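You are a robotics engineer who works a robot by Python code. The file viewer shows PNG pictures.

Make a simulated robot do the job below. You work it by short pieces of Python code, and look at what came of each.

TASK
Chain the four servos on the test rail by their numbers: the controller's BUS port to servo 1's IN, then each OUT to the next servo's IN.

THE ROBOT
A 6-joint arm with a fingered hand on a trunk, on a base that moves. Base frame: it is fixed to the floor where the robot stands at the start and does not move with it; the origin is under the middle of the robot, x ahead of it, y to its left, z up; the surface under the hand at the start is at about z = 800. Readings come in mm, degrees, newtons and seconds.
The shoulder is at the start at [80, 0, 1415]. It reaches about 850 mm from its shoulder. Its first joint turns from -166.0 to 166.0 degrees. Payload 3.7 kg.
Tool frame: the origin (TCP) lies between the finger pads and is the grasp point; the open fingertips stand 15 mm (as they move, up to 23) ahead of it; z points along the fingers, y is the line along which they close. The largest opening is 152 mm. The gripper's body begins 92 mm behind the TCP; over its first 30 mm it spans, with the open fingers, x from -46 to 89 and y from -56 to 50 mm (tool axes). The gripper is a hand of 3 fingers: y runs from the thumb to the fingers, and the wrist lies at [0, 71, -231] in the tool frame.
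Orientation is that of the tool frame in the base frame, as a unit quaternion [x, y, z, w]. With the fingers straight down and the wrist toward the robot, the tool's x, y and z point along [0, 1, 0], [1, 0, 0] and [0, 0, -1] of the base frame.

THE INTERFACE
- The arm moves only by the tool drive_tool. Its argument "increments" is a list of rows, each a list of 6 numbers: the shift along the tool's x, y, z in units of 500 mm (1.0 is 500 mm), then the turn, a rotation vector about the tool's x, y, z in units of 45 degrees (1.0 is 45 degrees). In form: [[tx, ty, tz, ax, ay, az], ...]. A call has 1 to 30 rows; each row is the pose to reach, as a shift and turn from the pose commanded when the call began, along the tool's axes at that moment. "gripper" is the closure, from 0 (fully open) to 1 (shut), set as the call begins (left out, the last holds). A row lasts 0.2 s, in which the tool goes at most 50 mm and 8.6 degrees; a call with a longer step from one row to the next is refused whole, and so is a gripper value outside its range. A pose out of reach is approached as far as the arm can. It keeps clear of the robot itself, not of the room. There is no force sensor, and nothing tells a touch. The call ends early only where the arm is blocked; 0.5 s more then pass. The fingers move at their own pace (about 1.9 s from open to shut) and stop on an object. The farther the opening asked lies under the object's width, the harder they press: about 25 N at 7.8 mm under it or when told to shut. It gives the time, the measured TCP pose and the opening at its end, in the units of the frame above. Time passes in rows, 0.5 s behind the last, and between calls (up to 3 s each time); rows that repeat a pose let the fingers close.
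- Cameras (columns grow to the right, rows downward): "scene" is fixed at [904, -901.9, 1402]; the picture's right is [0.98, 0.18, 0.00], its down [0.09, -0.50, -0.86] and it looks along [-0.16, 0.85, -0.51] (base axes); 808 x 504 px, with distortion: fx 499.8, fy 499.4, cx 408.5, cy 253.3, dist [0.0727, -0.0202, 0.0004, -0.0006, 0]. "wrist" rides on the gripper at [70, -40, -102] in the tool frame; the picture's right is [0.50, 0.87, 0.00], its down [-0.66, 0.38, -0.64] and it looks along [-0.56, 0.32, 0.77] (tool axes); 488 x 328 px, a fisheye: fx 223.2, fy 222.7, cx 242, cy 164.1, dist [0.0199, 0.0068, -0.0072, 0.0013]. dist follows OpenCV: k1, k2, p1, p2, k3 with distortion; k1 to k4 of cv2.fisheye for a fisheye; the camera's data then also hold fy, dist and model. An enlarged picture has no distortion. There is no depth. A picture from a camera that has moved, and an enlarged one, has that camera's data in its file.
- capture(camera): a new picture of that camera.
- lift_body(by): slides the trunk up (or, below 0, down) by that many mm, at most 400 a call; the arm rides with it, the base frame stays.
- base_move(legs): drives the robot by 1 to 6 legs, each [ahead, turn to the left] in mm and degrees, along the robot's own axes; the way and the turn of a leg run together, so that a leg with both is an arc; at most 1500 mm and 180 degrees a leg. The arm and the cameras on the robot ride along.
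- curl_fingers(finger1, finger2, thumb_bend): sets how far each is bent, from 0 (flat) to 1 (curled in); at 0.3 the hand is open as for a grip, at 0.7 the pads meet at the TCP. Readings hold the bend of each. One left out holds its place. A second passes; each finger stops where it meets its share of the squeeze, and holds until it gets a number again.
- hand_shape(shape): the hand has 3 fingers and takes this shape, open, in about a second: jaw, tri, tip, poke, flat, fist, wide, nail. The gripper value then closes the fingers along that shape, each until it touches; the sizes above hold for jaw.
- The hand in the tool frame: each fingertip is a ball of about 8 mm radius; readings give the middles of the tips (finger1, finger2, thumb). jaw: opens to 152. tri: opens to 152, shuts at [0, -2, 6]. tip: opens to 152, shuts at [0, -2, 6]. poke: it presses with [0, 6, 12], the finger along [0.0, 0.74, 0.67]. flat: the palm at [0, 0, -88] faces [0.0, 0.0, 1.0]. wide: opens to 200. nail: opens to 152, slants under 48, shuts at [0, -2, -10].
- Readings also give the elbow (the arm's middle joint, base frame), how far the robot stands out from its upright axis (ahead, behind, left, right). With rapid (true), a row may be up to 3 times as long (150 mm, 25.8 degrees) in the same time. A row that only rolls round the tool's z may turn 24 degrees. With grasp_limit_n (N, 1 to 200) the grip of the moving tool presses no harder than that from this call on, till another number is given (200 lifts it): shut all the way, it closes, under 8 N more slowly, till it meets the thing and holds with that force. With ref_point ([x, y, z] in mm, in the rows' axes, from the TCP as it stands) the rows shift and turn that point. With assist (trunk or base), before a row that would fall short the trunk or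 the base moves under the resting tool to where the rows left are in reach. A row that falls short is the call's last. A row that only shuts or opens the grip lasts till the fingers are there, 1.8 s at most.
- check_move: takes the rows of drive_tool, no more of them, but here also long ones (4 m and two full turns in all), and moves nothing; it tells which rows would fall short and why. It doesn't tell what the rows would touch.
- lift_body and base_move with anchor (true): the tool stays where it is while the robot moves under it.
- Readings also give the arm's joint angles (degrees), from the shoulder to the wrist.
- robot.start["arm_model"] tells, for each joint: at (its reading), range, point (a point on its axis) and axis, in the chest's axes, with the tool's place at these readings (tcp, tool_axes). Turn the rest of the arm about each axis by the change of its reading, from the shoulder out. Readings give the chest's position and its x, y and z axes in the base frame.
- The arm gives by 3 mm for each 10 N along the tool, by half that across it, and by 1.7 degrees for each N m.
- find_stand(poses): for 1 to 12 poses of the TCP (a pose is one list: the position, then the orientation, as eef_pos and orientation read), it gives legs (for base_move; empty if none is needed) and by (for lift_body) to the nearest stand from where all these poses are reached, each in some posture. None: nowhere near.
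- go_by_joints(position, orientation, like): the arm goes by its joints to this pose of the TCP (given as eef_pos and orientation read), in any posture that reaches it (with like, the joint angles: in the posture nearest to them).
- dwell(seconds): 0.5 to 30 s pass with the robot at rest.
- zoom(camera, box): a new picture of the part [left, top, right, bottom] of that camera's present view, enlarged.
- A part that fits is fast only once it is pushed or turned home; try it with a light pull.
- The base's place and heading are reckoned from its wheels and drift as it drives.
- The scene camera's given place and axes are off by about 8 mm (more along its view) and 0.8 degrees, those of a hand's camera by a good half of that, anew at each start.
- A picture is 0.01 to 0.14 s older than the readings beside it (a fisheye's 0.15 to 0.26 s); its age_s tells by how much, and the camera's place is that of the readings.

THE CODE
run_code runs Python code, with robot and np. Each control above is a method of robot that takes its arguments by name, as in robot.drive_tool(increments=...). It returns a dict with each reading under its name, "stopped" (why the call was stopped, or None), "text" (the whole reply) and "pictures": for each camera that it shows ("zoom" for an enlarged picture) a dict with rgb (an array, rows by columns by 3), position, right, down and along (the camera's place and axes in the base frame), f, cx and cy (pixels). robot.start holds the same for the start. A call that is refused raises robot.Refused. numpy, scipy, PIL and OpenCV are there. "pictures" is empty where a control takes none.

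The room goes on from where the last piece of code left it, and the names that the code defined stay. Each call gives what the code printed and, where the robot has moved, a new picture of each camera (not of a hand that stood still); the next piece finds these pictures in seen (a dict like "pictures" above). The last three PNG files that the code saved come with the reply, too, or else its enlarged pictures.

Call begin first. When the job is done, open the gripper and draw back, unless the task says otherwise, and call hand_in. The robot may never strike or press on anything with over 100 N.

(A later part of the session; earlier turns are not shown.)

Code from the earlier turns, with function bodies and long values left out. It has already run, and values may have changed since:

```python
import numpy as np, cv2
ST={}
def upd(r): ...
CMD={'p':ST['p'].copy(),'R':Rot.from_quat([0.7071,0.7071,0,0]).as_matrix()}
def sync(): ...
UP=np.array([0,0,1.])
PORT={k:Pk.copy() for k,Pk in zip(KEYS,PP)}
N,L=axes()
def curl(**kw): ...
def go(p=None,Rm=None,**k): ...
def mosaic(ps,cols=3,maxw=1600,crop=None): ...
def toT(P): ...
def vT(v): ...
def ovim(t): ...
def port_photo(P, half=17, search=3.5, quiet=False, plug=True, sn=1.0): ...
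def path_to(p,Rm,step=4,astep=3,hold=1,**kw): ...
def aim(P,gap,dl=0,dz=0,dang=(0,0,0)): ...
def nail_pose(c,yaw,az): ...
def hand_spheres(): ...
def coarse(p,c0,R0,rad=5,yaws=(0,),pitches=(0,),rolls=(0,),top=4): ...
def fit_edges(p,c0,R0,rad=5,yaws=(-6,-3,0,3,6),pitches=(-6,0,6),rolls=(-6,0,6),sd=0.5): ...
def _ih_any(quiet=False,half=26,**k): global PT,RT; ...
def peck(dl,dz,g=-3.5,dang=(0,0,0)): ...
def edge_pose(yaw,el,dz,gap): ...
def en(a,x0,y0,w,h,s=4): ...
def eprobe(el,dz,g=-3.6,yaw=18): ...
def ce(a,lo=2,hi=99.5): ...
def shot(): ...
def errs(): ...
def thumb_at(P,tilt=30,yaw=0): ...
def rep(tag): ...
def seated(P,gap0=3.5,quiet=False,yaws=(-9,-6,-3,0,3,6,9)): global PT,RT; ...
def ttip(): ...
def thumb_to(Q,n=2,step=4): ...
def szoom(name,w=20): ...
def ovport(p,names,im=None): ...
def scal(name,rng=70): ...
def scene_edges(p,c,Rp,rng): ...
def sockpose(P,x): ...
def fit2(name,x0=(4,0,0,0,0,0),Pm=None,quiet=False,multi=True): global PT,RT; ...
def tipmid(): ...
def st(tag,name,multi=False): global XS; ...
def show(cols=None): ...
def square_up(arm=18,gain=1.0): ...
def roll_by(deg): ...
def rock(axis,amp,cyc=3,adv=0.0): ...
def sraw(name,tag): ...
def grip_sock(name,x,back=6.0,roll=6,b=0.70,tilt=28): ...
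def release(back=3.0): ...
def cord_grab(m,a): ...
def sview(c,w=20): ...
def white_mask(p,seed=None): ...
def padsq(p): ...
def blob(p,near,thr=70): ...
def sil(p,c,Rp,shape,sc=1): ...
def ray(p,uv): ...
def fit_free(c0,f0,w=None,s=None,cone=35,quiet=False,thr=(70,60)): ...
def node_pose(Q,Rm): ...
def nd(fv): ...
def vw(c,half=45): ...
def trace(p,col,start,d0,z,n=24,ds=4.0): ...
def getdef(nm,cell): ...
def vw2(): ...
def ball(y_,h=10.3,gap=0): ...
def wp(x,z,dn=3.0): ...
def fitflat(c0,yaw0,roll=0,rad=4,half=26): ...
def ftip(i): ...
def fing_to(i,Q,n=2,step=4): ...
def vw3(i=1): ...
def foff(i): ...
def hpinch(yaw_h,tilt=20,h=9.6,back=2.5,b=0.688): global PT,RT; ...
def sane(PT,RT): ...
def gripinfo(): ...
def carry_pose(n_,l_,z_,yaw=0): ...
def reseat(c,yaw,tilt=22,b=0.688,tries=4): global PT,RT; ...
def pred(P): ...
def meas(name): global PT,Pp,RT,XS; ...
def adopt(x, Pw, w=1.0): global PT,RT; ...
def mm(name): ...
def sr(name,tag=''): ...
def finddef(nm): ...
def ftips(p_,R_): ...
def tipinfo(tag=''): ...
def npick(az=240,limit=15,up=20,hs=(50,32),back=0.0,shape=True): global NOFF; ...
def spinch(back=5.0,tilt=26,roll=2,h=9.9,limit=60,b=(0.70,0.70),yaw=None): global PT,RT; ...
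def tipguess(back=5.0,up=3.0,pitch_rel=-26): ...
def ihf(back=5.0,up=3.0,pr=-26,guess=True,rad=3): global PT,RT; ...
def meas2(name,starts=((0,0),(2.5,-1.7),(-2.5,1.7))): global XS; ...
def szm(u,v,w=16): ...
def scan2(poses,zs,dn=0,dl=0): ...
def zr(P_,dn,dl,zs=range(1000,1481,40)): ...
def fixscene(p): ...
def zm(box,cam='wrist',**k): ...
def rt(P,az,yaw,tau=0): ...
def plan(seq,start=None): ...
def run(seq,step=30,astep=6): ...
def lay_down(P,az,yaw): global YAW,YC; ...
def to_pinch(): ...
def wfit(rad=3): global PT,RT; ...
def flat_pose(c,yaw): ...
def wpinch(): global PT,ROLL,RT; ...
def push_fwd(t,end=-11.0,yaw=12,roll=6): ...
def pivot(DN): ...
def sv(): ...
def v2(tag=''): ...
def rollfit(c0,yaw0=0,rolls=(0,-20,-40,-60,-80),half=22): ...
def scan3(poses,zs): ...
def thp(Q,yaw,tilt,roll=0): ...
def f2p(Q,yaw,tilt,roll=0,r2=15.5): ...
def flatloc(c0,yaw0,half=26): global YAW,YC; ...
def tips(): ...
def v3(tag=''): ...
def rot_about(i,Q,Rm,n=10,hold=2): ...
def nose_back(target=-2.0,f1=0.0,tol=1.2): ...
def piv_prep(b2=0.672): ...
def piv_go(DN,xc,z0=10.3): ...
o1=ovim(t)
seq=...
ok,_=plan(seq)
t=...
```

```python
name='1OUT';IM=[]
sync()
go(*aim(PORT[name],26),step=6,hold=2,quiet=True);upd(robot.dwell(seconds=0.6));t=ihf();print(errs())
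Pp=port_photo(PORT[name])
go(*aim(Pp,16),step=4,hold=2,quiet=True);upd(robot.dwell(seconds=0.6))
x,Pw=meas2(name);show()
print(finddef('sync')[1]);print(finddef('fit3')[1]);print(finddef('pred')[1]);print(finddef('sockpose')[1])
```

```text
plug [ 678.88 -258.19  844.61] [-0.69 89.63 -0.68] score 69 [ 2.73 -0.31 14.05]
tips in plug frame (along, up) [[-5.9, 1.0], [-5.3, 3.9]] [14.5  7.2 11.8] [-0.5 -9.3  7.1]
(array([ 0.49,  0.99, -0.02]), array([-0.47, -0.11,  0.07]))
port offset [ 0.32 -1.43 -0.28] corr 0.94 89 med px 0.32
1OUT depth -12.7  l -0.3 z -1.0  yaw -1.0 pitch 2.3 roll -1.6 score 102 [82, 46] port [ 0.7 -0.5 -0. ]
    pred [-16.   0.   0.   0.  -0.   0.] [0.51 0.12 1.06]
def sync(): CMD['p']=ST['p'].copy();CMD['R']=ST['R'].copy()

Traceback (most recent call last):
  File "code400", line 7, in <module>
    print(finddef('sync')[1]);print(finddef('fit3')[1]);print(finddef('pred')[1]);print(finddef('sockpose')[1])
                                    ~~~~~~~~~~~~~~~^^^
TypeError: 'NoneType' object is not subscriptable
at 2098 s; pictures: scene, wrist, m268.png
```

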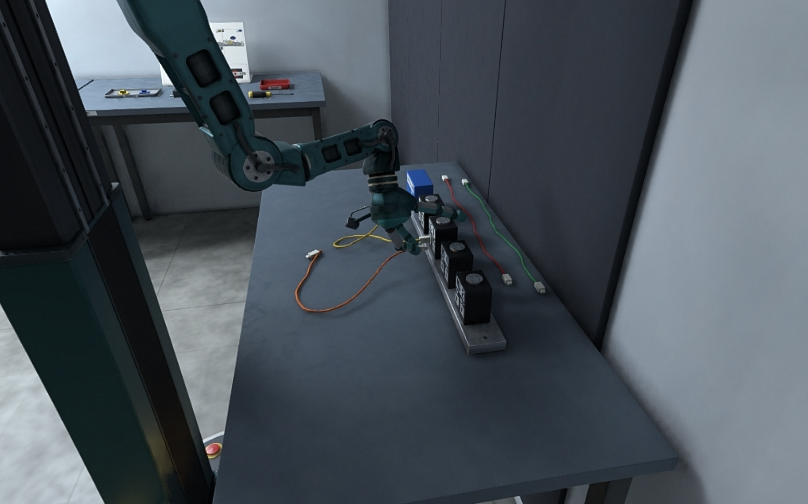

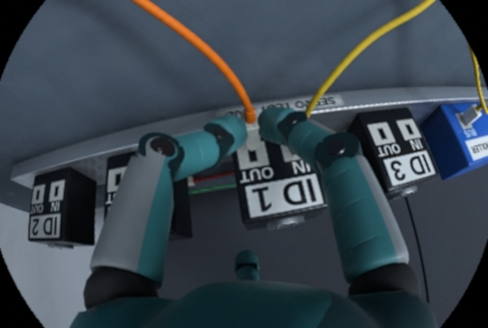

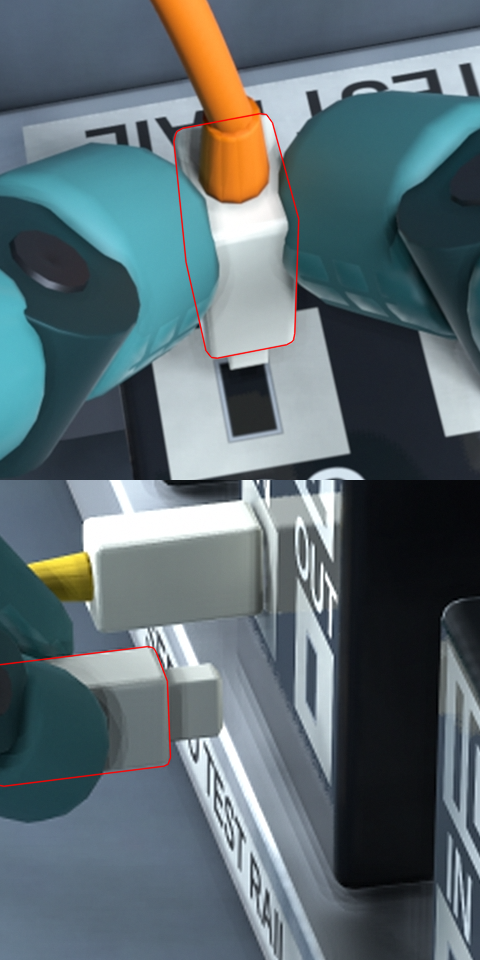

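```python
def src(nm):
    d=finddef(nm)
    return d[1] if d else None
print(src('hand_spheres'));print(src('clear'));print(src('pred'));print(src('sockpose'))
adopt(x,Pw,0.8)
def nb_clear(P,Rm,nb):
    hs=hand_spheres();hs=np.array(hs) if not isinstance(hs,tuple) else hs
    return hs
hs=hand_spheres();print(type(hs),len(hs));print(np.round(np.array(hs[0]),1) if isinstance(hs,tuple) else np.round(hs[:5],1))
```

```text
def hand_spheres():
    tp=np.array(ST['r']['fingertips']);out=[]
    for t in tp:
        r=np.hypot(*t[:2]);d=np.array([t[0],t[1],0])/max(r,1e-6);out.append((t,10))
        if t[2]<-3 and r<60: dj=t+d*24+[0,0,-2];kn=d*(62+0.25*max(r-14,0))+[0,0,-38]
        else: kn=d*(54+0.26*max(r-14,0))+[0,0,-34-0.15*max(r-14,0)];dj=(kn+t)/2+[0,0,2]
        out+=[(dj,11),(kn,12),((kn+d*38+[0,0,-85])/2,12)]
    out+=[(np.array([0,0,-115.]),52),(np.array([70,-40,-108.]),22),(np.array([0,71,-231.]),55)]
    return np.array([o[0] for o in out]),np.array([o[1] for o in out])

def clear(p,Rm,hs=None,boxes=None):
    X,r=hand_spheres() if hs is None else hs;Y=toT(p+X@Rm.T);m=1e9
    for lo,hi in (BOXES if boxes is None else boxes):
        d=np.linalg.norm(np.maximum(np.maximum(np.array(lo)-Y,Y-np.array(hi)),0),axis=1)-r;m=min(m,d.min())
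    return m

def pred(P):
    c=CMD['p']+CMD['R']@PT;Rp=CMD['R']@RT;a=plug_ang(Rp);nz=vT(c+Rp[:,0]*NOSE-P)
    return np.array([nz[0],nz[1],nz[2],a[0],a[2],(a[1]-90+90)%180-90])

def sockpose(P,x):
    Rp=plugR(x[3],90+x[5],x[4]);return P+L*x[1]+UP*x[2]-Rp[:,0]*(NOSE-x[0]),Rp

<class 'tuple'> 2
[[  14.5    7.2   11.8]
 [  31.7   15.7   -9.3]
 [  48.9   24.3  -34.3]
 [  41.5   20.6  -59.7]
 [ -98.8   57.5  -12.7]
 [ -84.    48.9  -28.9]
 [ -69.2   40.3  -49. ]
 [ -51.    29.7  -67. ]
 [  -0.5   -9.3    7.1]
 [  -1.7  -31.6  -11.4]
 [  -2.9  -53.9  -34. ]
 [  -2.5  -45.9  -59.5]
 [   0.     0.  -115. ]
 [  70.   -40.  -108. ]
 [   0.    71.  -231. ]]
at 2098 s; pictures: none, as the robot has not moved
```

```python
def nbclear(P,Rm,nb):
    X,r=hand_spheres();Y=[];rr=[]
    for i in (0,8):
        for u in np.linspace(0,1,8): Y.append(X[i]+(X[i+1]-X[i])*u);rr.append(8.5+2*u)
        for u in np.linspace(0,1,8): Y.append(X[i+1]+(X[i+2]-X[i+1])*u);rr.append(11)
    Y=toT(P+np.array(Y)@Rm.T);c=toT(PORT[nb]);lo=c+[-24,-5,-7];hi=c+[0,5,7]
    return (np.linalg.norm(np.maximum(np.maximum(lo-Y,Y-hi),0),axis=1)-rr).min()
print([round(nbclear(*aim(Pp,g),'1IN'),1) for g in (16,8,0,-4,-8)])
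for g in (8,3.5):
    go(*aim(Pp,g),step=3,hold=2,quiet=True);upd(robot.dwell(seconds=0.5));x,Pw=meas2(name);adopt(x,Pw,0.7)
show()
```

```text
[np.float64(18.6), np.float64(13.0), np.float64(7.8), np.float64(5.4), np.float64(3.6)]
1OUT depth -8.2  l 0.3 z 0.8  yaw 0.7 pitch -0.7 roll 1.4 score 79 [73, 33] port [ 0.3 -0.6 -0.6]
    pred [-8.  0.  0.  0. -0.  0.] [1.09 0.4  0.08]
1OUT depth -2.1  l 0.1 z -0.5  yaw -1.2 pitch 1.9 roll -1.9 score 47 [36, 27] port [ 0.2 -1.  -0.2]
    pred [-3.5 -0.   0.   0.  -0.   0. ] [ 1.1  -0.58 -0.54]
at 2101 s; pictures: scene, wrist, m269.png
```

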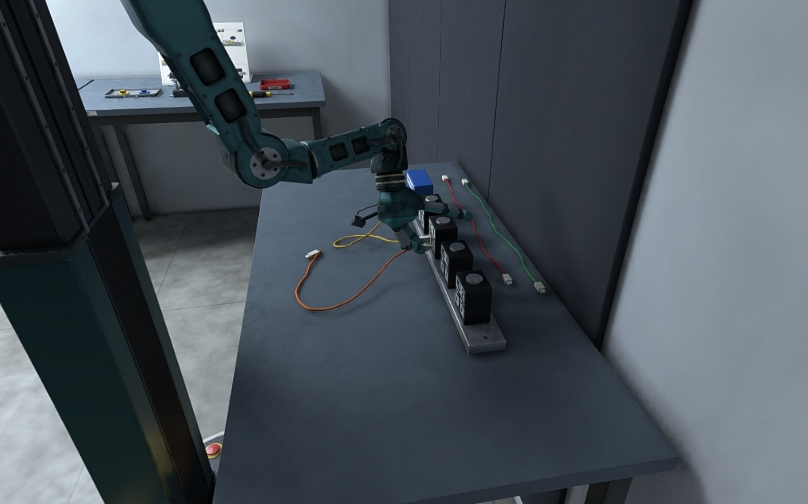

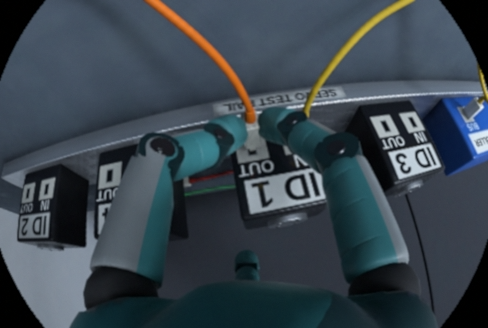

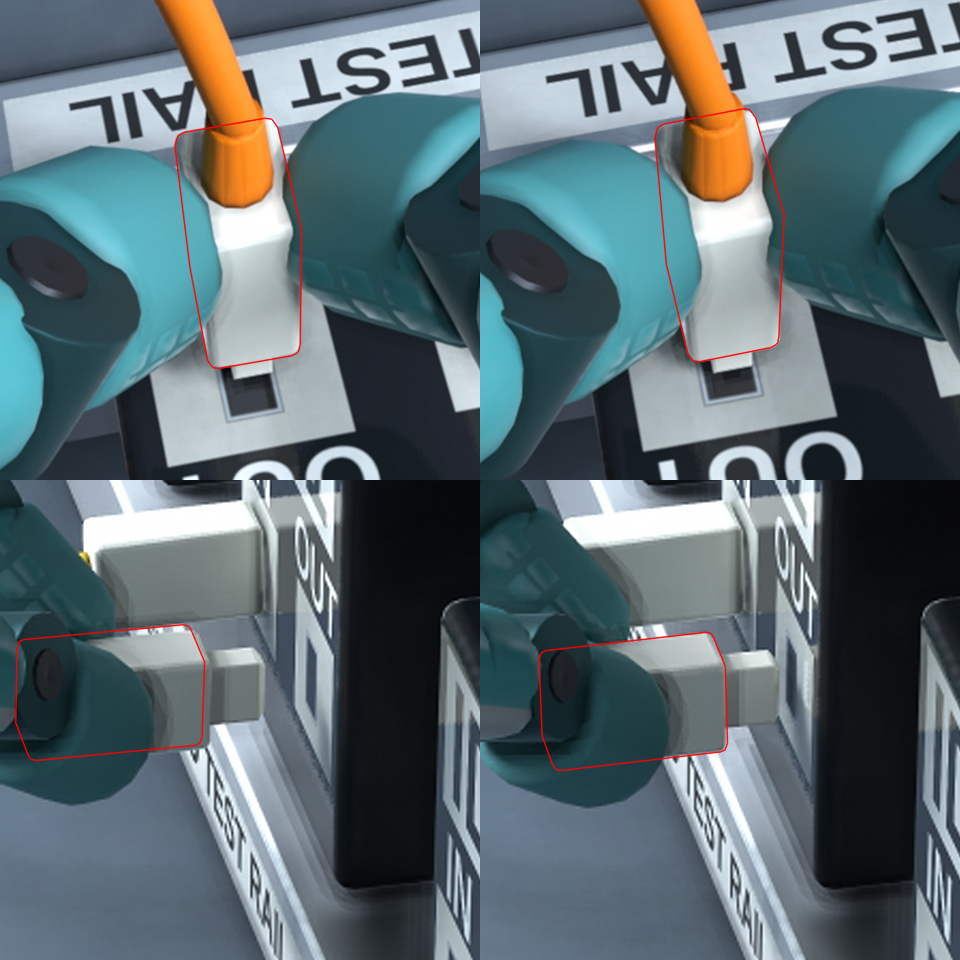

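```python
go(*aim(Pp,1.2),step=3,hold=2,quiet=True);upd(robot.dwell(seconds=0.5));x,Pw=meas2(name)
sr(name,'gap')
show()
```

```text
1OUT depth -0.4  l -0.2 z 0.1  yaw 0.0 pitch 0.5 roll -0.7 score 50 [41, 28] port [-0.1 -0.5 -0.6]
    pred [-1.2  0.   0.   0.  -0.   0. ] [ 0.42 -0.14 -0.2 ]
    gap [ 0.42 -0.14 -0.2 ] [14.5, 7.2, 11.8] [-0.5, -9.3, 7.1]
at 2102 s; pictures: scene, wrist, m270.png
```

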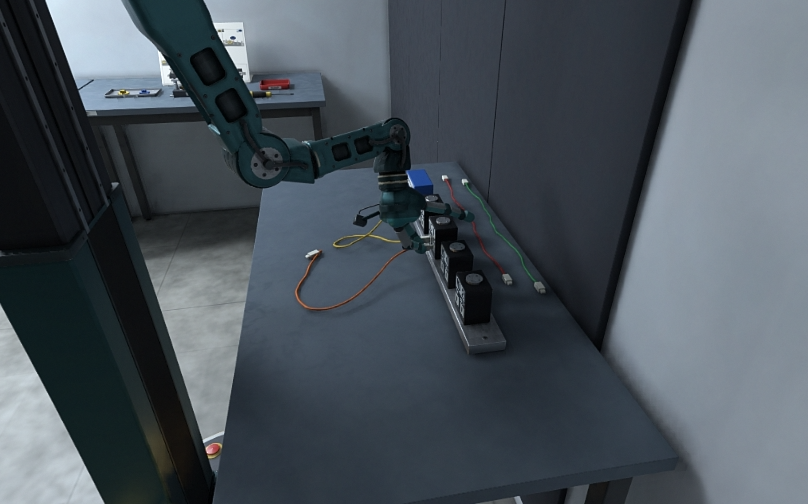

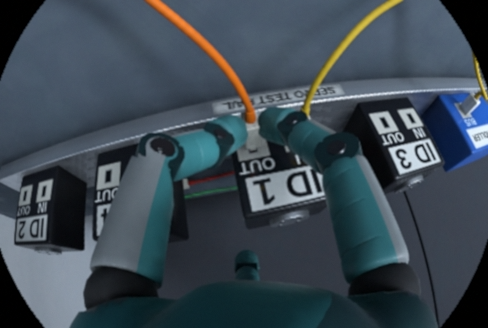

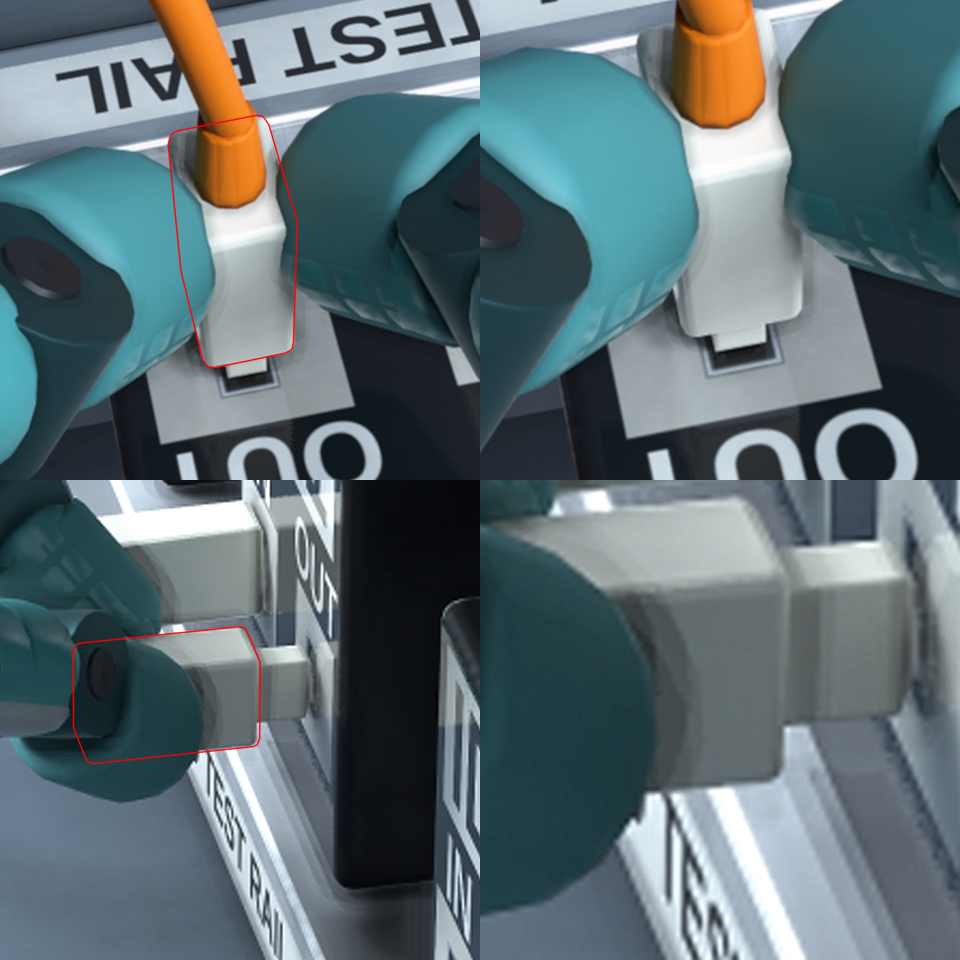

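```python
path_to(CMD['p']+N*2.5,CMD['R'],step=1.0,hold=2);sr(name,'2.5')
path_to(CMD['p']+N*2.0,CMD['R'],step=1.0,hold=2);sr(name,'4.5')
x,Pw=meas2(name)
show()
```

```text
2.5 [-0.5  -0.76  0.1 ] [14.5, 7.2, 11.8] [-0.1, -8.1, 6.4]
    4.5 [-0.54  1.47  0.9 ] [14.5, 7.2, 11.8] [-0.1, -8.5, 5.3]
1OUT depth 1.4  l -1.1 z -0.0  yaw -1.1 pitch -3.6 roll 1.9 score 45 [29, 38] port [ 1.6 -0.9 -0.8]
    pred [ 3.3  0.   0.   0.  -0.   0. ] [-0.54  1.47  0.9 ]
at 2104 s; pictures: scene, wrist, m271.png
```

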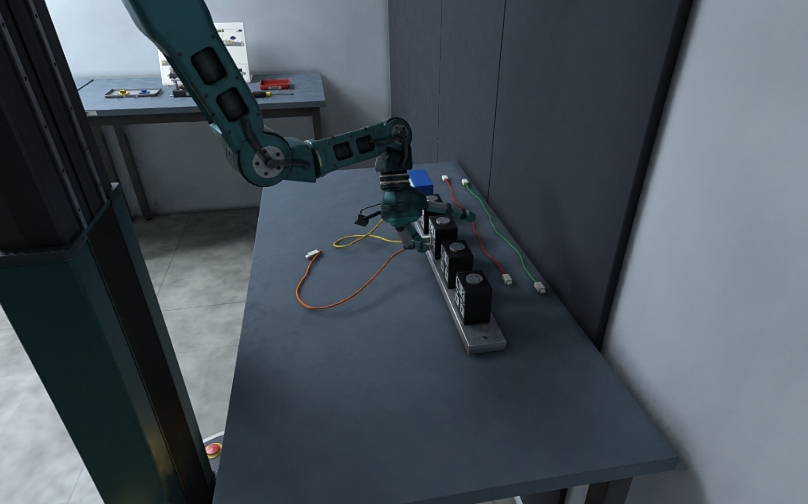

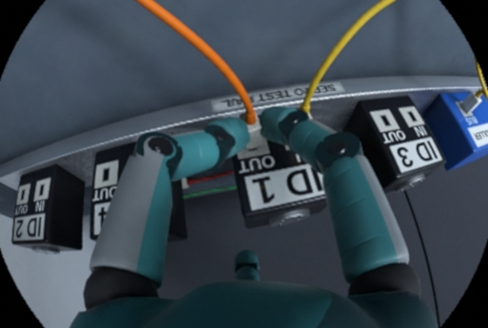

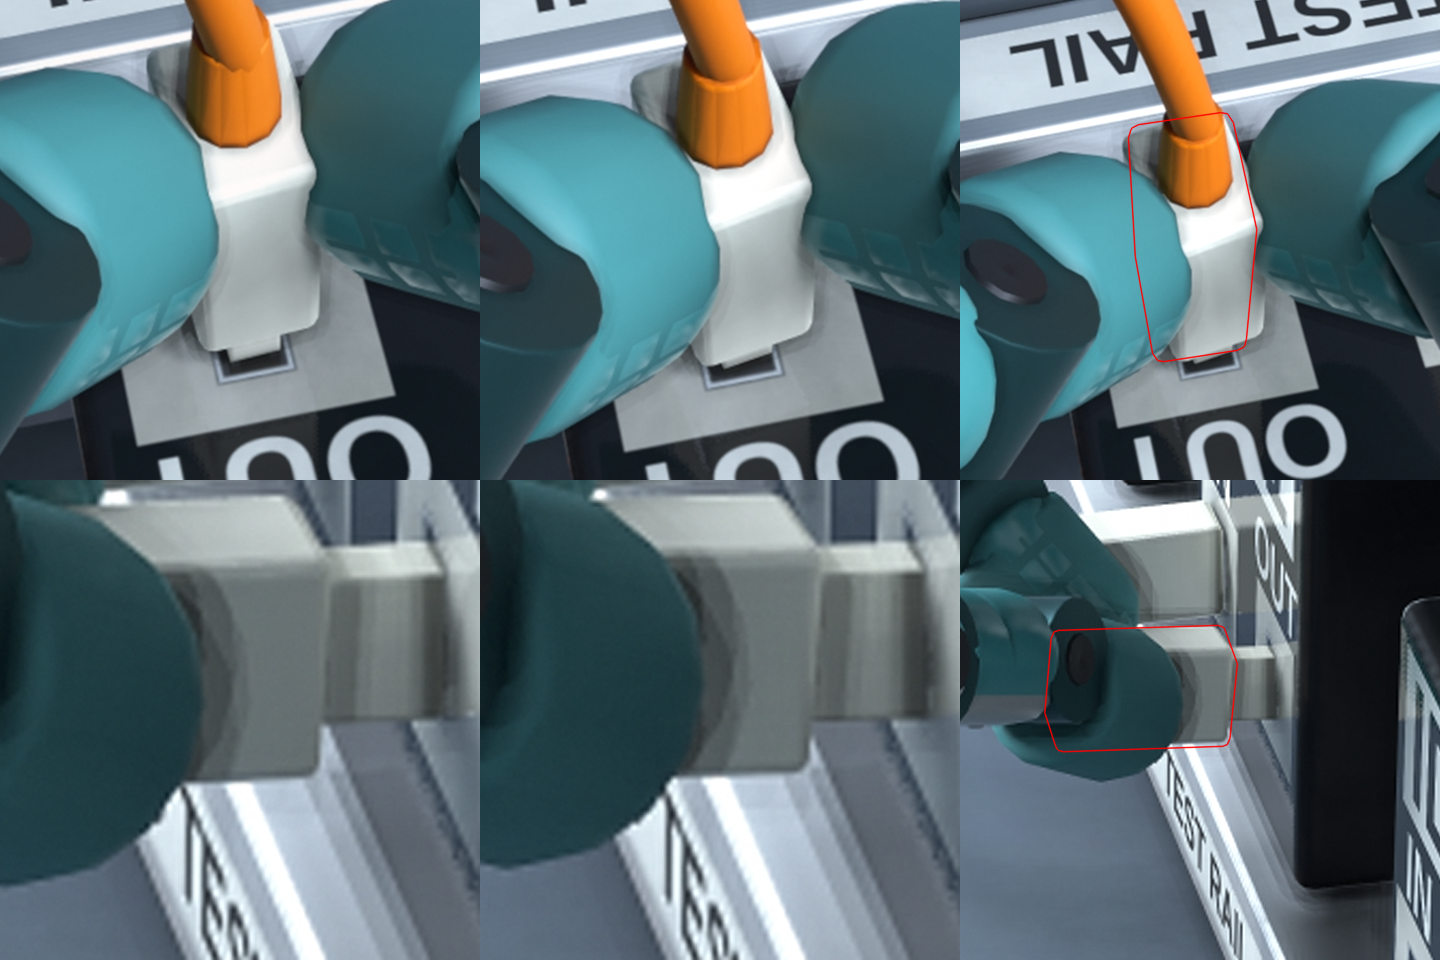

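```python
XS=np.array([1.6,0,0,0,-5,-7.]);st('m',name,True);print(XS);tipinfo();show()
print(src('fit2'))
```

```text
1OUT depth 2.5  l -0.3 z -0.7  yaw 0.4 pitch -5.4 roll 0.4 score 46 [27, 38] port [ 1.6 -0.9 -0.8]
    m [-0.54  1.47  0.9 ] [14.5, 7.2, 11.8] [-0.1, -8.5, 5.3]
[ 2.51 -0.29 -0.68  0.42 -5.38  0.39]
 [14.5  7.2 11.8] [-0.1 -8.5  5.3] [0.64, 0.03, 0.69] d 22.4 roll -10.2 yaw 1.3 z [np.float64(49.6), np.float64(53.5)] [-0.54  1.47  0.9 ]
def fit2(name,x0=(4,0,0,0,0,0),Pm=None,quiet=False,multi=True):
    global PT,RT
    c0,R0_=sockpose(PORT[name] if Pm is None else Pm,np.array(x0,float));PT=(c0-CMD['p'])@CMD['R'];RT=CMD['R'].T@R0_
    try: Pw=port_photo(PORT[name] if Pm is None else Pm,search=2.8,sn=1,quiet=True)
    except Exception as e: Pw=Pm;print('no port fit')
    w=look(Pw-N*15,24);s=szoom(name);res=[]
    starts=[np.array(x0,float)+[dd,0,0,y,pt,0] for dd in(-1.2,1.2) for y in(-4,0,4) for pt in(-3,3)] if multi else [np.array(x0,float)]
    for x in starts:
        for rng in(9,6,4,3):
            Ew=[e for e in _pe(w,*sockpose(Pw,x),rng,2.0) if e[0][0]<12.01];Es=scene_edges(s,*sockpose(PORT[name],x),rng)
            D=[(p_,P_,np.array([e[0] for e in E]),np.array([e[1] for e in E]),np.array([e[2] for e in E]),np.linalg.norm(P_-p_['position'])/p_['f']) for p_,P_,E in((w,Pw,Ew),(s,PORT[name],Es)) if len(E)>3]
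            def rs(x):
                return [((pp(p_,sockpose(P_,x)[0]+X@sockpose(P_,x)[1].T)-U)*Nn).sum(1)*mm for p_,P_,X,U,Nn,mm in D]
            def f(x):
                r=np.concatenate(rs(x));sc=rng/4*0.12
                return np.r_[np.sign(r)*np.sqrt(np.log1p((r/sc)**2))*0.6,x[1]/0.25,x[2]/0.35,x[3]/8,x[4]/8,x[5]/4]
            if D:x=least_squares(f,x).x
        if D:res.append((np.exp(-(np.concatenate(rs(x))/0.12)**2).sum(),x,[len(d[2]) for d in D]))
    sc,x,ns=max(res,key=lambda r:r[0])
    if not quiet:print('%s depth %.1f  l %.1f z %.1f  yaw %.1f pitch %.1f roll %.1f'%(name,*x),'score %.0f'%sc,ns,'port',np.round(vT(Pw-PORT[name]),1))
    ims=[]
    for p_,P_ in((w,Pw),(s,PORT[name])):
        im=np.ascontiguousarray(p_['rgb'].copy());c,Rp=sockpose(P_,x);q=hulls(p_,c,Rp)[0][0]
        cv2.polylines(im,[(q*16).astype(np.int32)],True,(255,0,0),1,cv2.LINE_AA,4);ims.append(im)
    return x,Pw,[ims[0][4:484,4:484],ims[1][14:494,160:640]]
at 2104 s; pictures: m272.png
```

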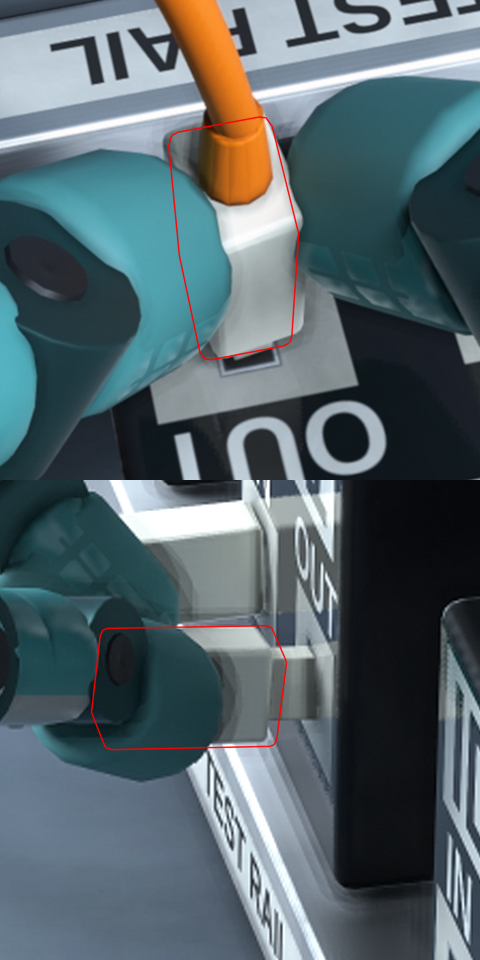

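```python
roll_by(7);path_to(CMD['p']-UP*1.3,CMD['R'],step=1,hold=2);sr(name,'corr')
rock(UP,1.8,2,0.4);sr(name,'rockU')
rock(L,1.8,3,0.8);sr(name,'rockL')
show()
```

```text
corr [-0.73  0.93  0.73] [14.5, 7.2, 11.8] [-0.1, -8.5, 5.3]
    rockU [-1.39  0.28 -1.57] [14.5, 7.2, 11.8] [-0.5, -7.1, 5.0]
    rockL [-1.21  1.4   2.03] [14.5, 7.2, 11.8] [-0.5, -7.1, 5.0]
at 2114 s; pictures: scene, wrist, m273.png
```

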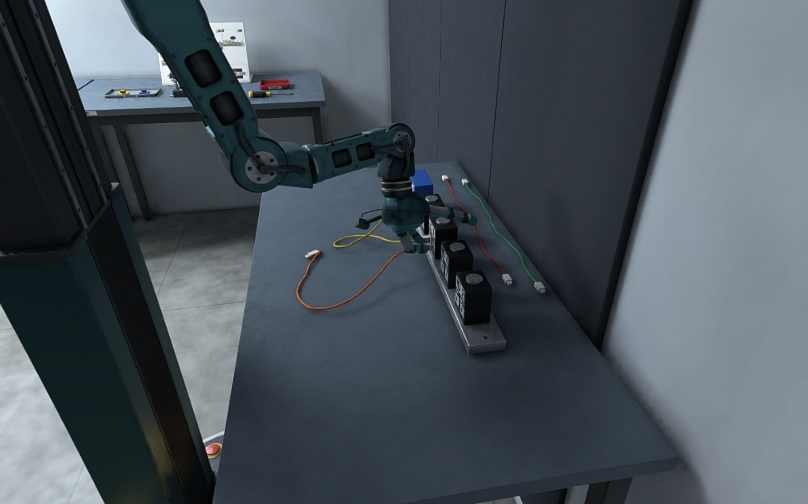

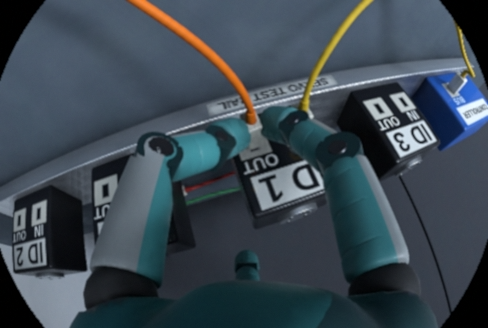

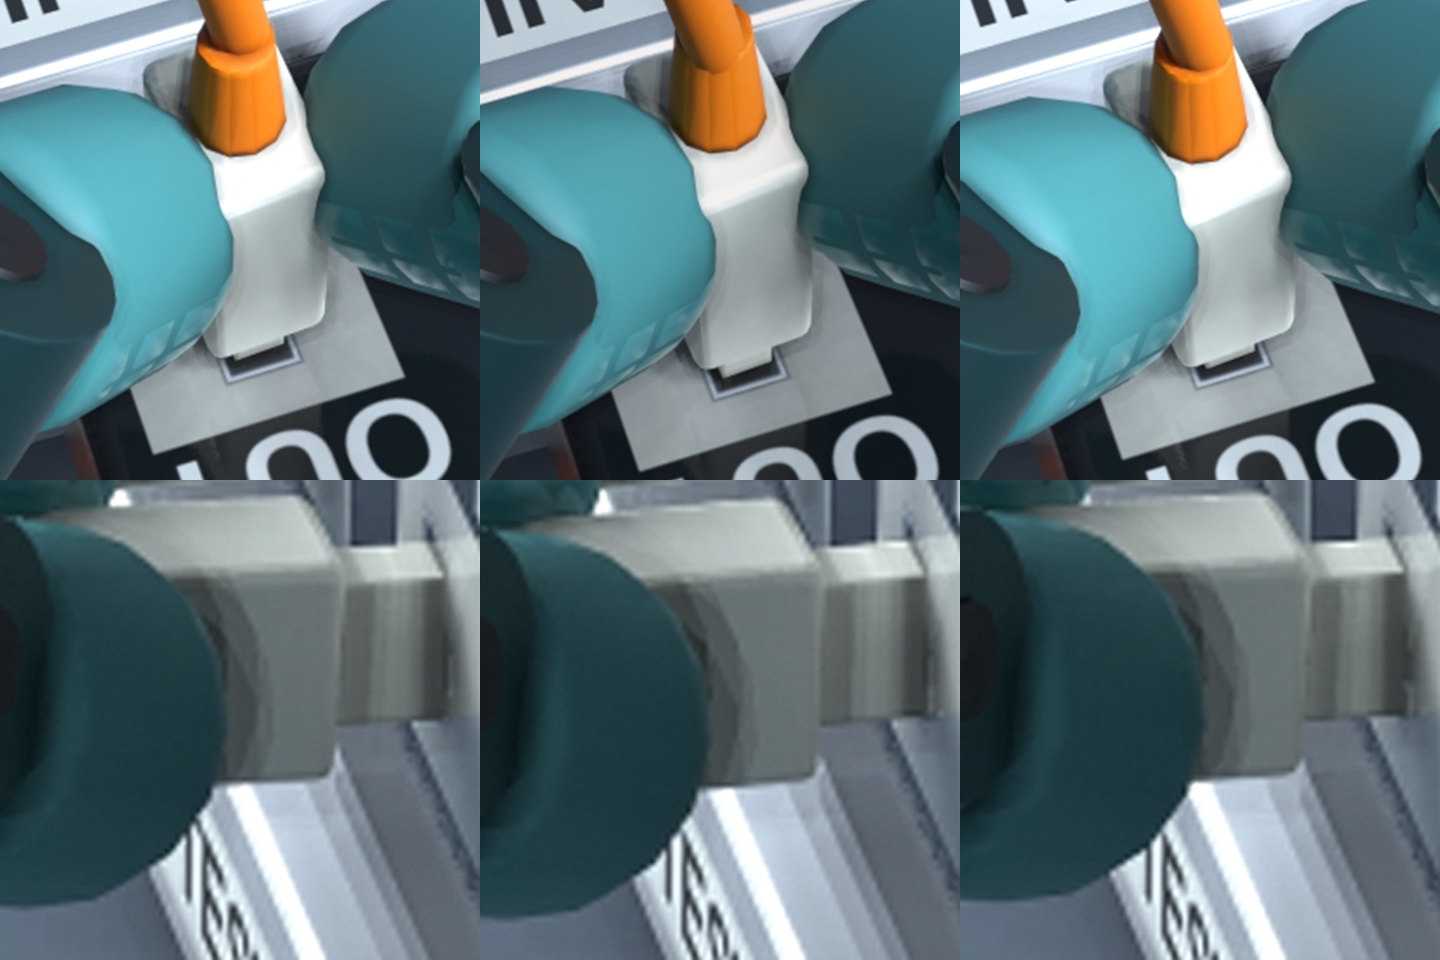

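```python
roll_by(3);path_to(CMD['p']-UP*0.7,CMD['R'],step=1,hold=1)
rock(L,2.2,4,1.0);sr(name,'rockL')
rock(L,2.4,4,1.0);sr(name,'rockL')
XS=np.array([3,0,0,0,0,-2.]);st('m',name,True)
show()
```

```text
rockL [-0.86  0.07  1.57] [15.5, 9.2, 10.5] [-0.5, -7.1, 5.0]
    rockL [-0.38  0.56  0.87] [15.5, 9.2, 10.5] [-0.1, -6.7, 5.1]
1OUT depth 3.0  l 0.2 z -0.3  yaw 0.4 pitch -3.7 roll -3.8 score 45 [31, 31] port [ 0.3 -0.9 -0.2]
    m [-0.38  0.56  0.87] [15.5, 9.2, 10.5] [-0.1, -6.7, 5.1]
at 2126 s; pictures: scene, wrist, m274.png
```

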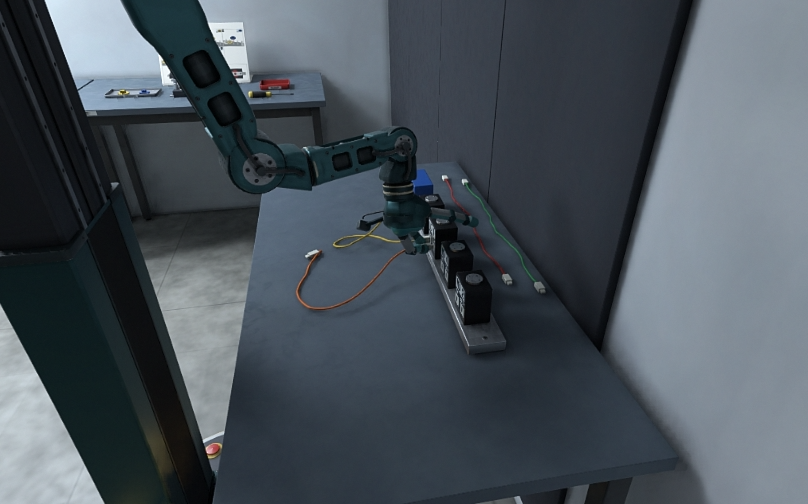

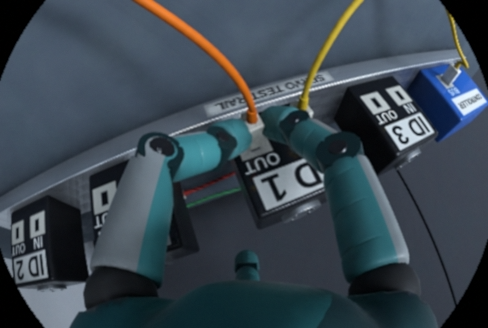

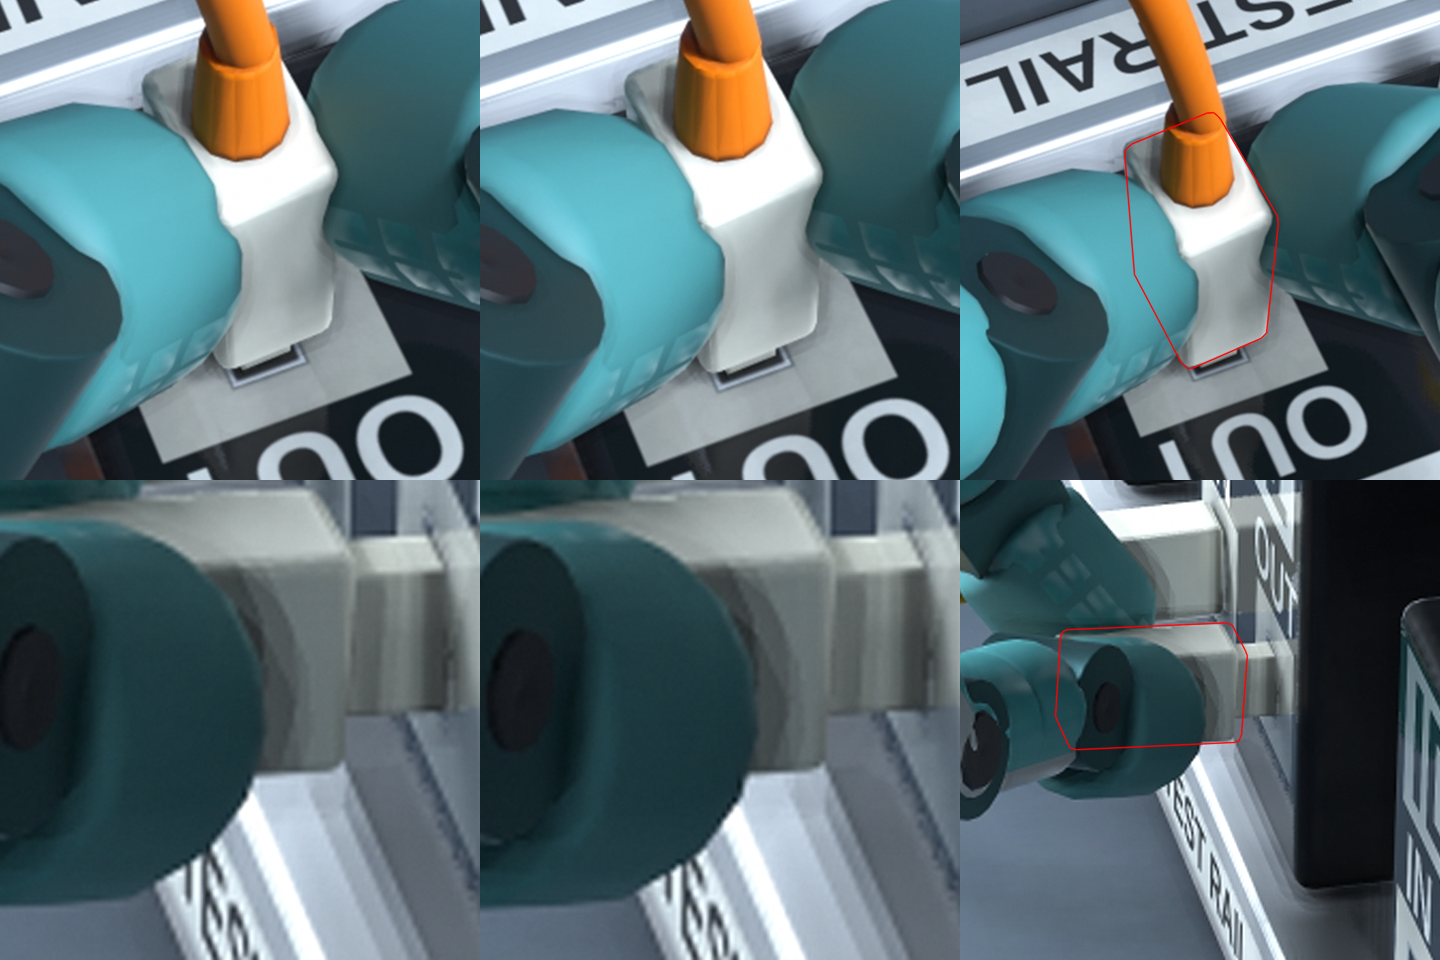

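```python
tipinfo('before')
upd(robot.drive_tool(increments=[[0]*6],grasp_limit_n=60))
curl(finger1=0.71,thumb_bend=0.71);tipinfo('after');sr(name,'tight')
path_to(CMD['p']-UP*1.0,CMD['R'],step=1,hold=2);sr(name,'down');tipinfo()
show()
```

```text
before [15.5  9.2 10.5] [-0.1 -6.7  5.1] [0.63, 0.03, 0.7] d 22.9 roll 1.7 yaw 4.2 z [np.float64(51.4), np.float64(50.7)] [-0.38  0.56  0.87]
tips [[15.5, 9.2, 10.5], [-98.8, 57.5, -12.7], [0.5, -6.5, 6.1]] [0.63, 0.03, 0.7]
after [15.5  9.2 10.5] [ 0.5 -6.5  6.1] [0.63, 0.03, 0.7] d 22.2 roll 4.0 yaw 4.6 z [np.float64(51.4), np.float64(49.8)] [-0.19  0.48  0.87]
    tight [-0.19  0.48  0.87] [15.5, 9.2, 10.5] [0.5, -6.5, 6.1]
    down [-0.43 -0.39 -0.73] [15.5, 9.2, 10.5] [0.5, -6.5, 6.1]
 [15.5  9.2 10.5] [ 0.5 -6.5  6.1] [0.63, 0.03, 0.7] d 22.2 roll 4.1 yaw 4.6 z [np.float64(48.8), np.float64(47.2)] [-0.43 -0.39 -0.73]
at 2128 s; pictures: scene, wrist, m275.png
```

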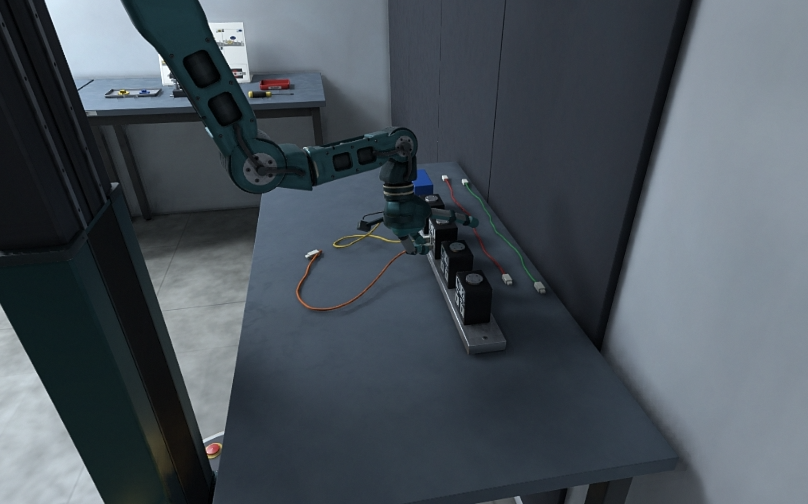

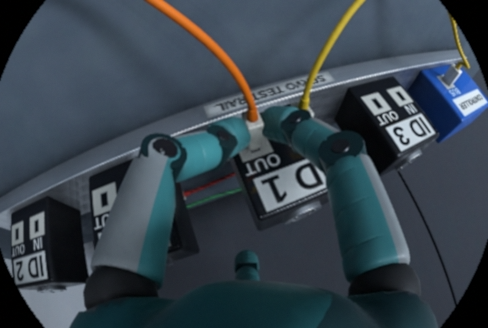

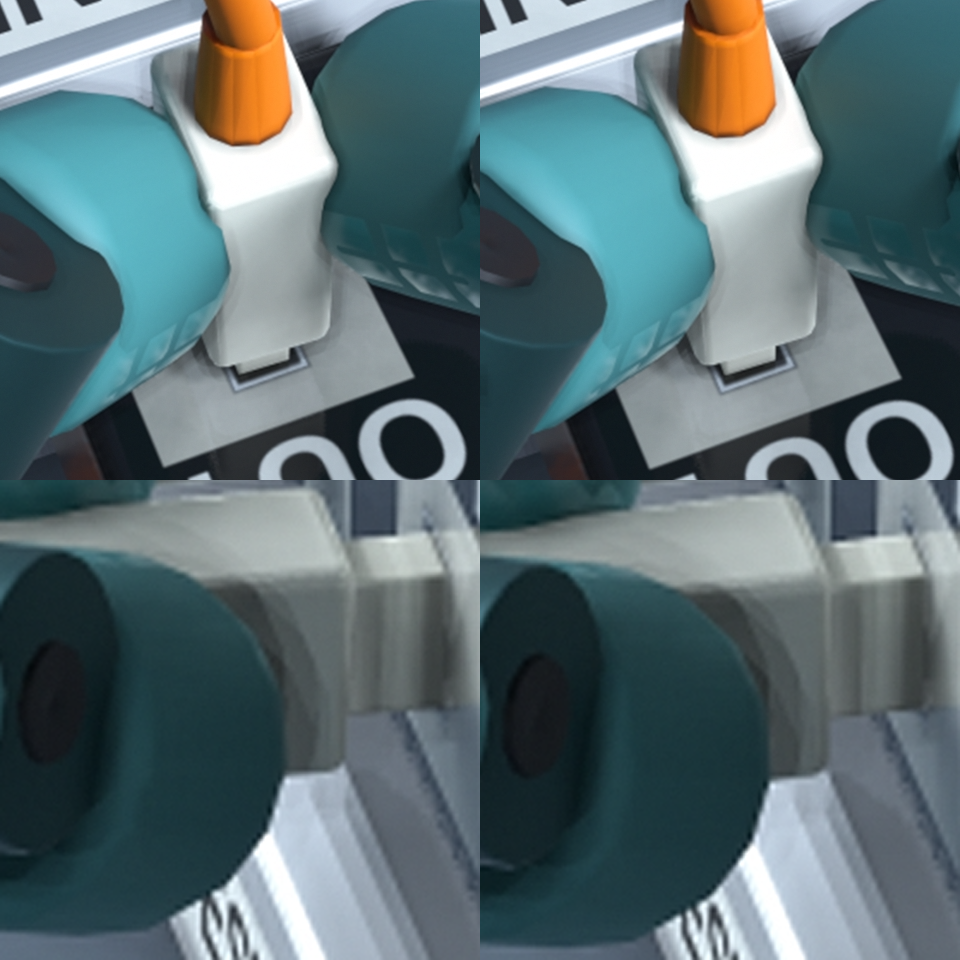

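```python
path_to(CMD['p']+N*2.5,CMD['R'],step=1.3,hold=1);sr(name,'push')
rock(L,2.4,2,1.0);sr(name,'rockL');tipinfo()
show()
```

```text
push [-0.09  0.53  1.07] [15.8, 9.3, 10.6] [0.5, -6.5, 6.1]
    rockL [-1.15  0.12 -0.63] [15.8, 9.3, 10.6] [0.5, -6.5, 6.1]
 [15.8  9.3 10.6] [ 0.5 -6.5  6.1] [0.63, 0.03, 0.7] d 22.4 roll 3.7 yaw 4.8 z [np.float64(48.8), np.float64(47.3)] [-1.15  0.12 -0.63]
at 2132 s; pictures: scene, wrist, m276.png
```

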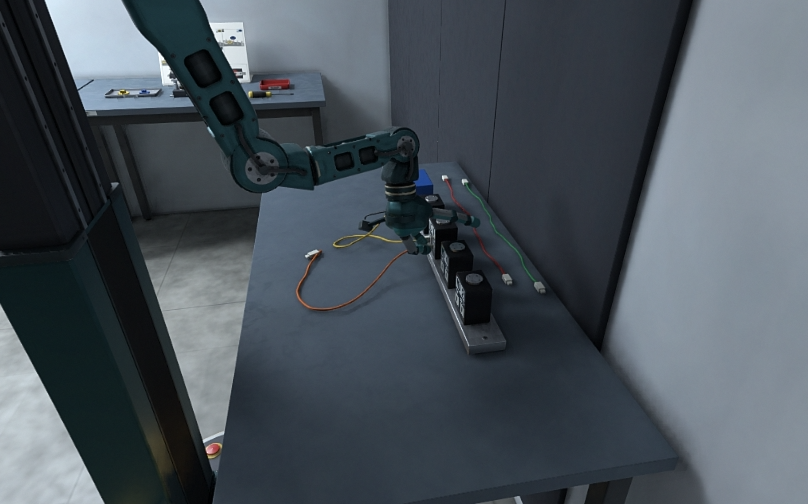

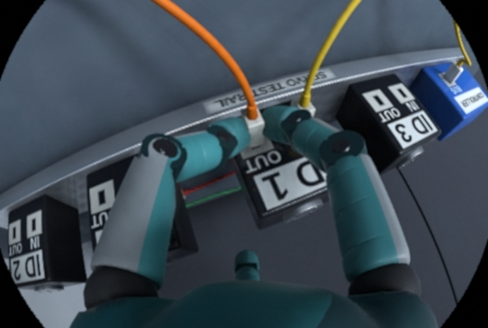

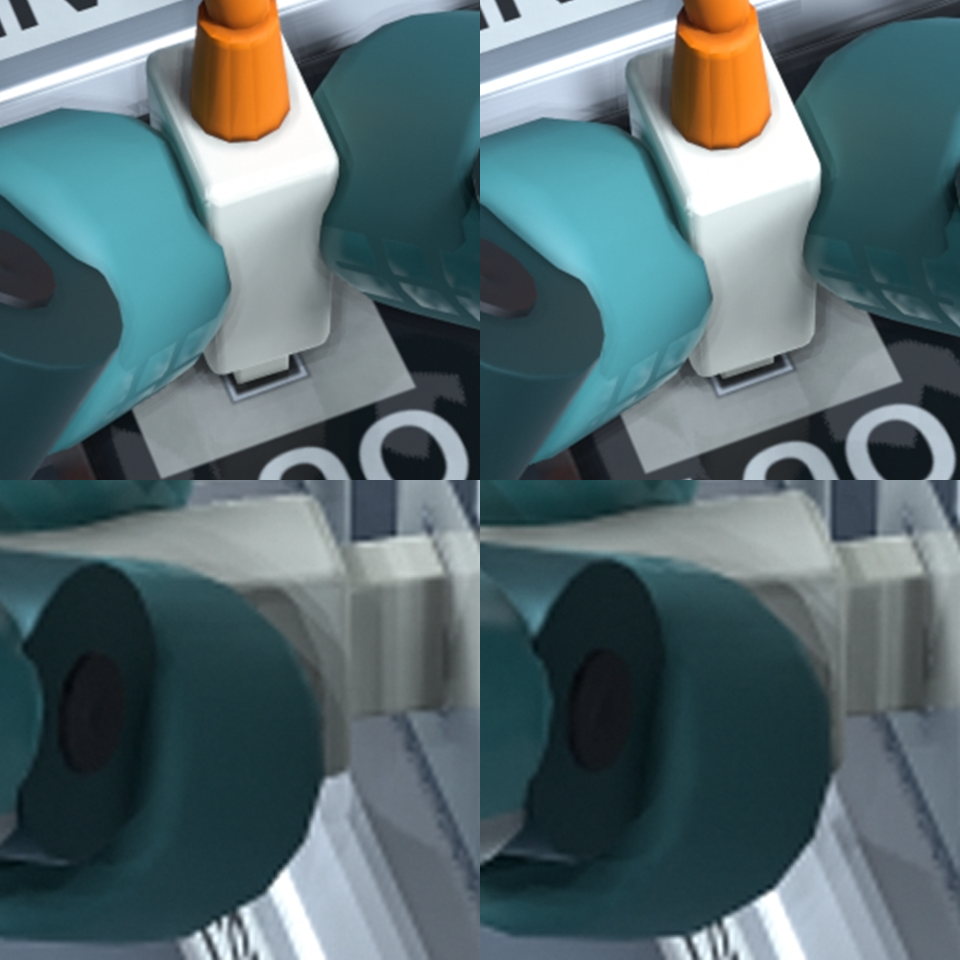

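```python
path_to(CMD['p']-N*0.7,CMD['R'],step=1.3,hold=1)
curl(finger1=0.74,thumb_bend=0.74);tipinfo('after');sr(name,'tight')
upd(robot.dwell(seconds=1.0));tipinfo('later');sr(name,'tight')
show();print(ST['r']['text'])
```

```text
tips [[17.8, 9.4, 11.6], [-98.8, 57.5, -12.7], [-0.2, 0.0, 0.6]] [0.62, 0.03, 0.72]
after [17.8  9.4 11.6] [-0.2  0.   0.6] [0.62, 0.03, 0.72] d 23.1 roll -19.4 yaw 11.3 z [np.float64(47.6), np.float64(55.2)] [-0.47 -2.66 -0.73]
    tight [-0.47 -2.66 -0.73] [17.8, 9.4, 11.6] [-0.2, 0.0, 0.6]
later [17.8  9.4 11.6] [-0.2  0.   0.6] [0.62, 0.03, 0.72] d 23.1 roll -19.5 yaw 11.3 z [np.float64(47.5), np.float64(55.2)] [-0.51 -2.75 -0.73]
    tight [-0.51 -2.75 -0.73] [17.8, 9.4, 11.6] [-0.2, 0.0, 0.6]
time_s: 2134.7
eef_pos: [762.6, 13.5, 856.6]
orientation: [0.135, 0.955, 0.239, 0.117]
opening: 8.2
shape: fingers
bend: [0.62, 0.03, 0.72]
fingertips: [[17.8, 9.4, 11.6], [-98.8, 57.5, -12.7], [-0.2, 0.0, 0.6]]
joint angles: [-18.6, 10.8, 0.0, 82.2, -13.2, -97.3, -31.5]
elbow: [509.9, -195.0, 1112.1]
trunk travel left (down, up): [-802.0, 38.0]
robot x, y, heading: [363.9, -281.1, 21.8]
stands out: [594.0, 268.0, 304.0, 304.0]
chest position: [361.9, -286.0, 1438.7]
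chest axes: [[0.9292, 0.3695, 0.0003], [-0.3695, 0.9292, 0.0008], [0.0, -0.0009, 1.0]]
at 2135 s; pictures: scene, wrist, m277.png
```

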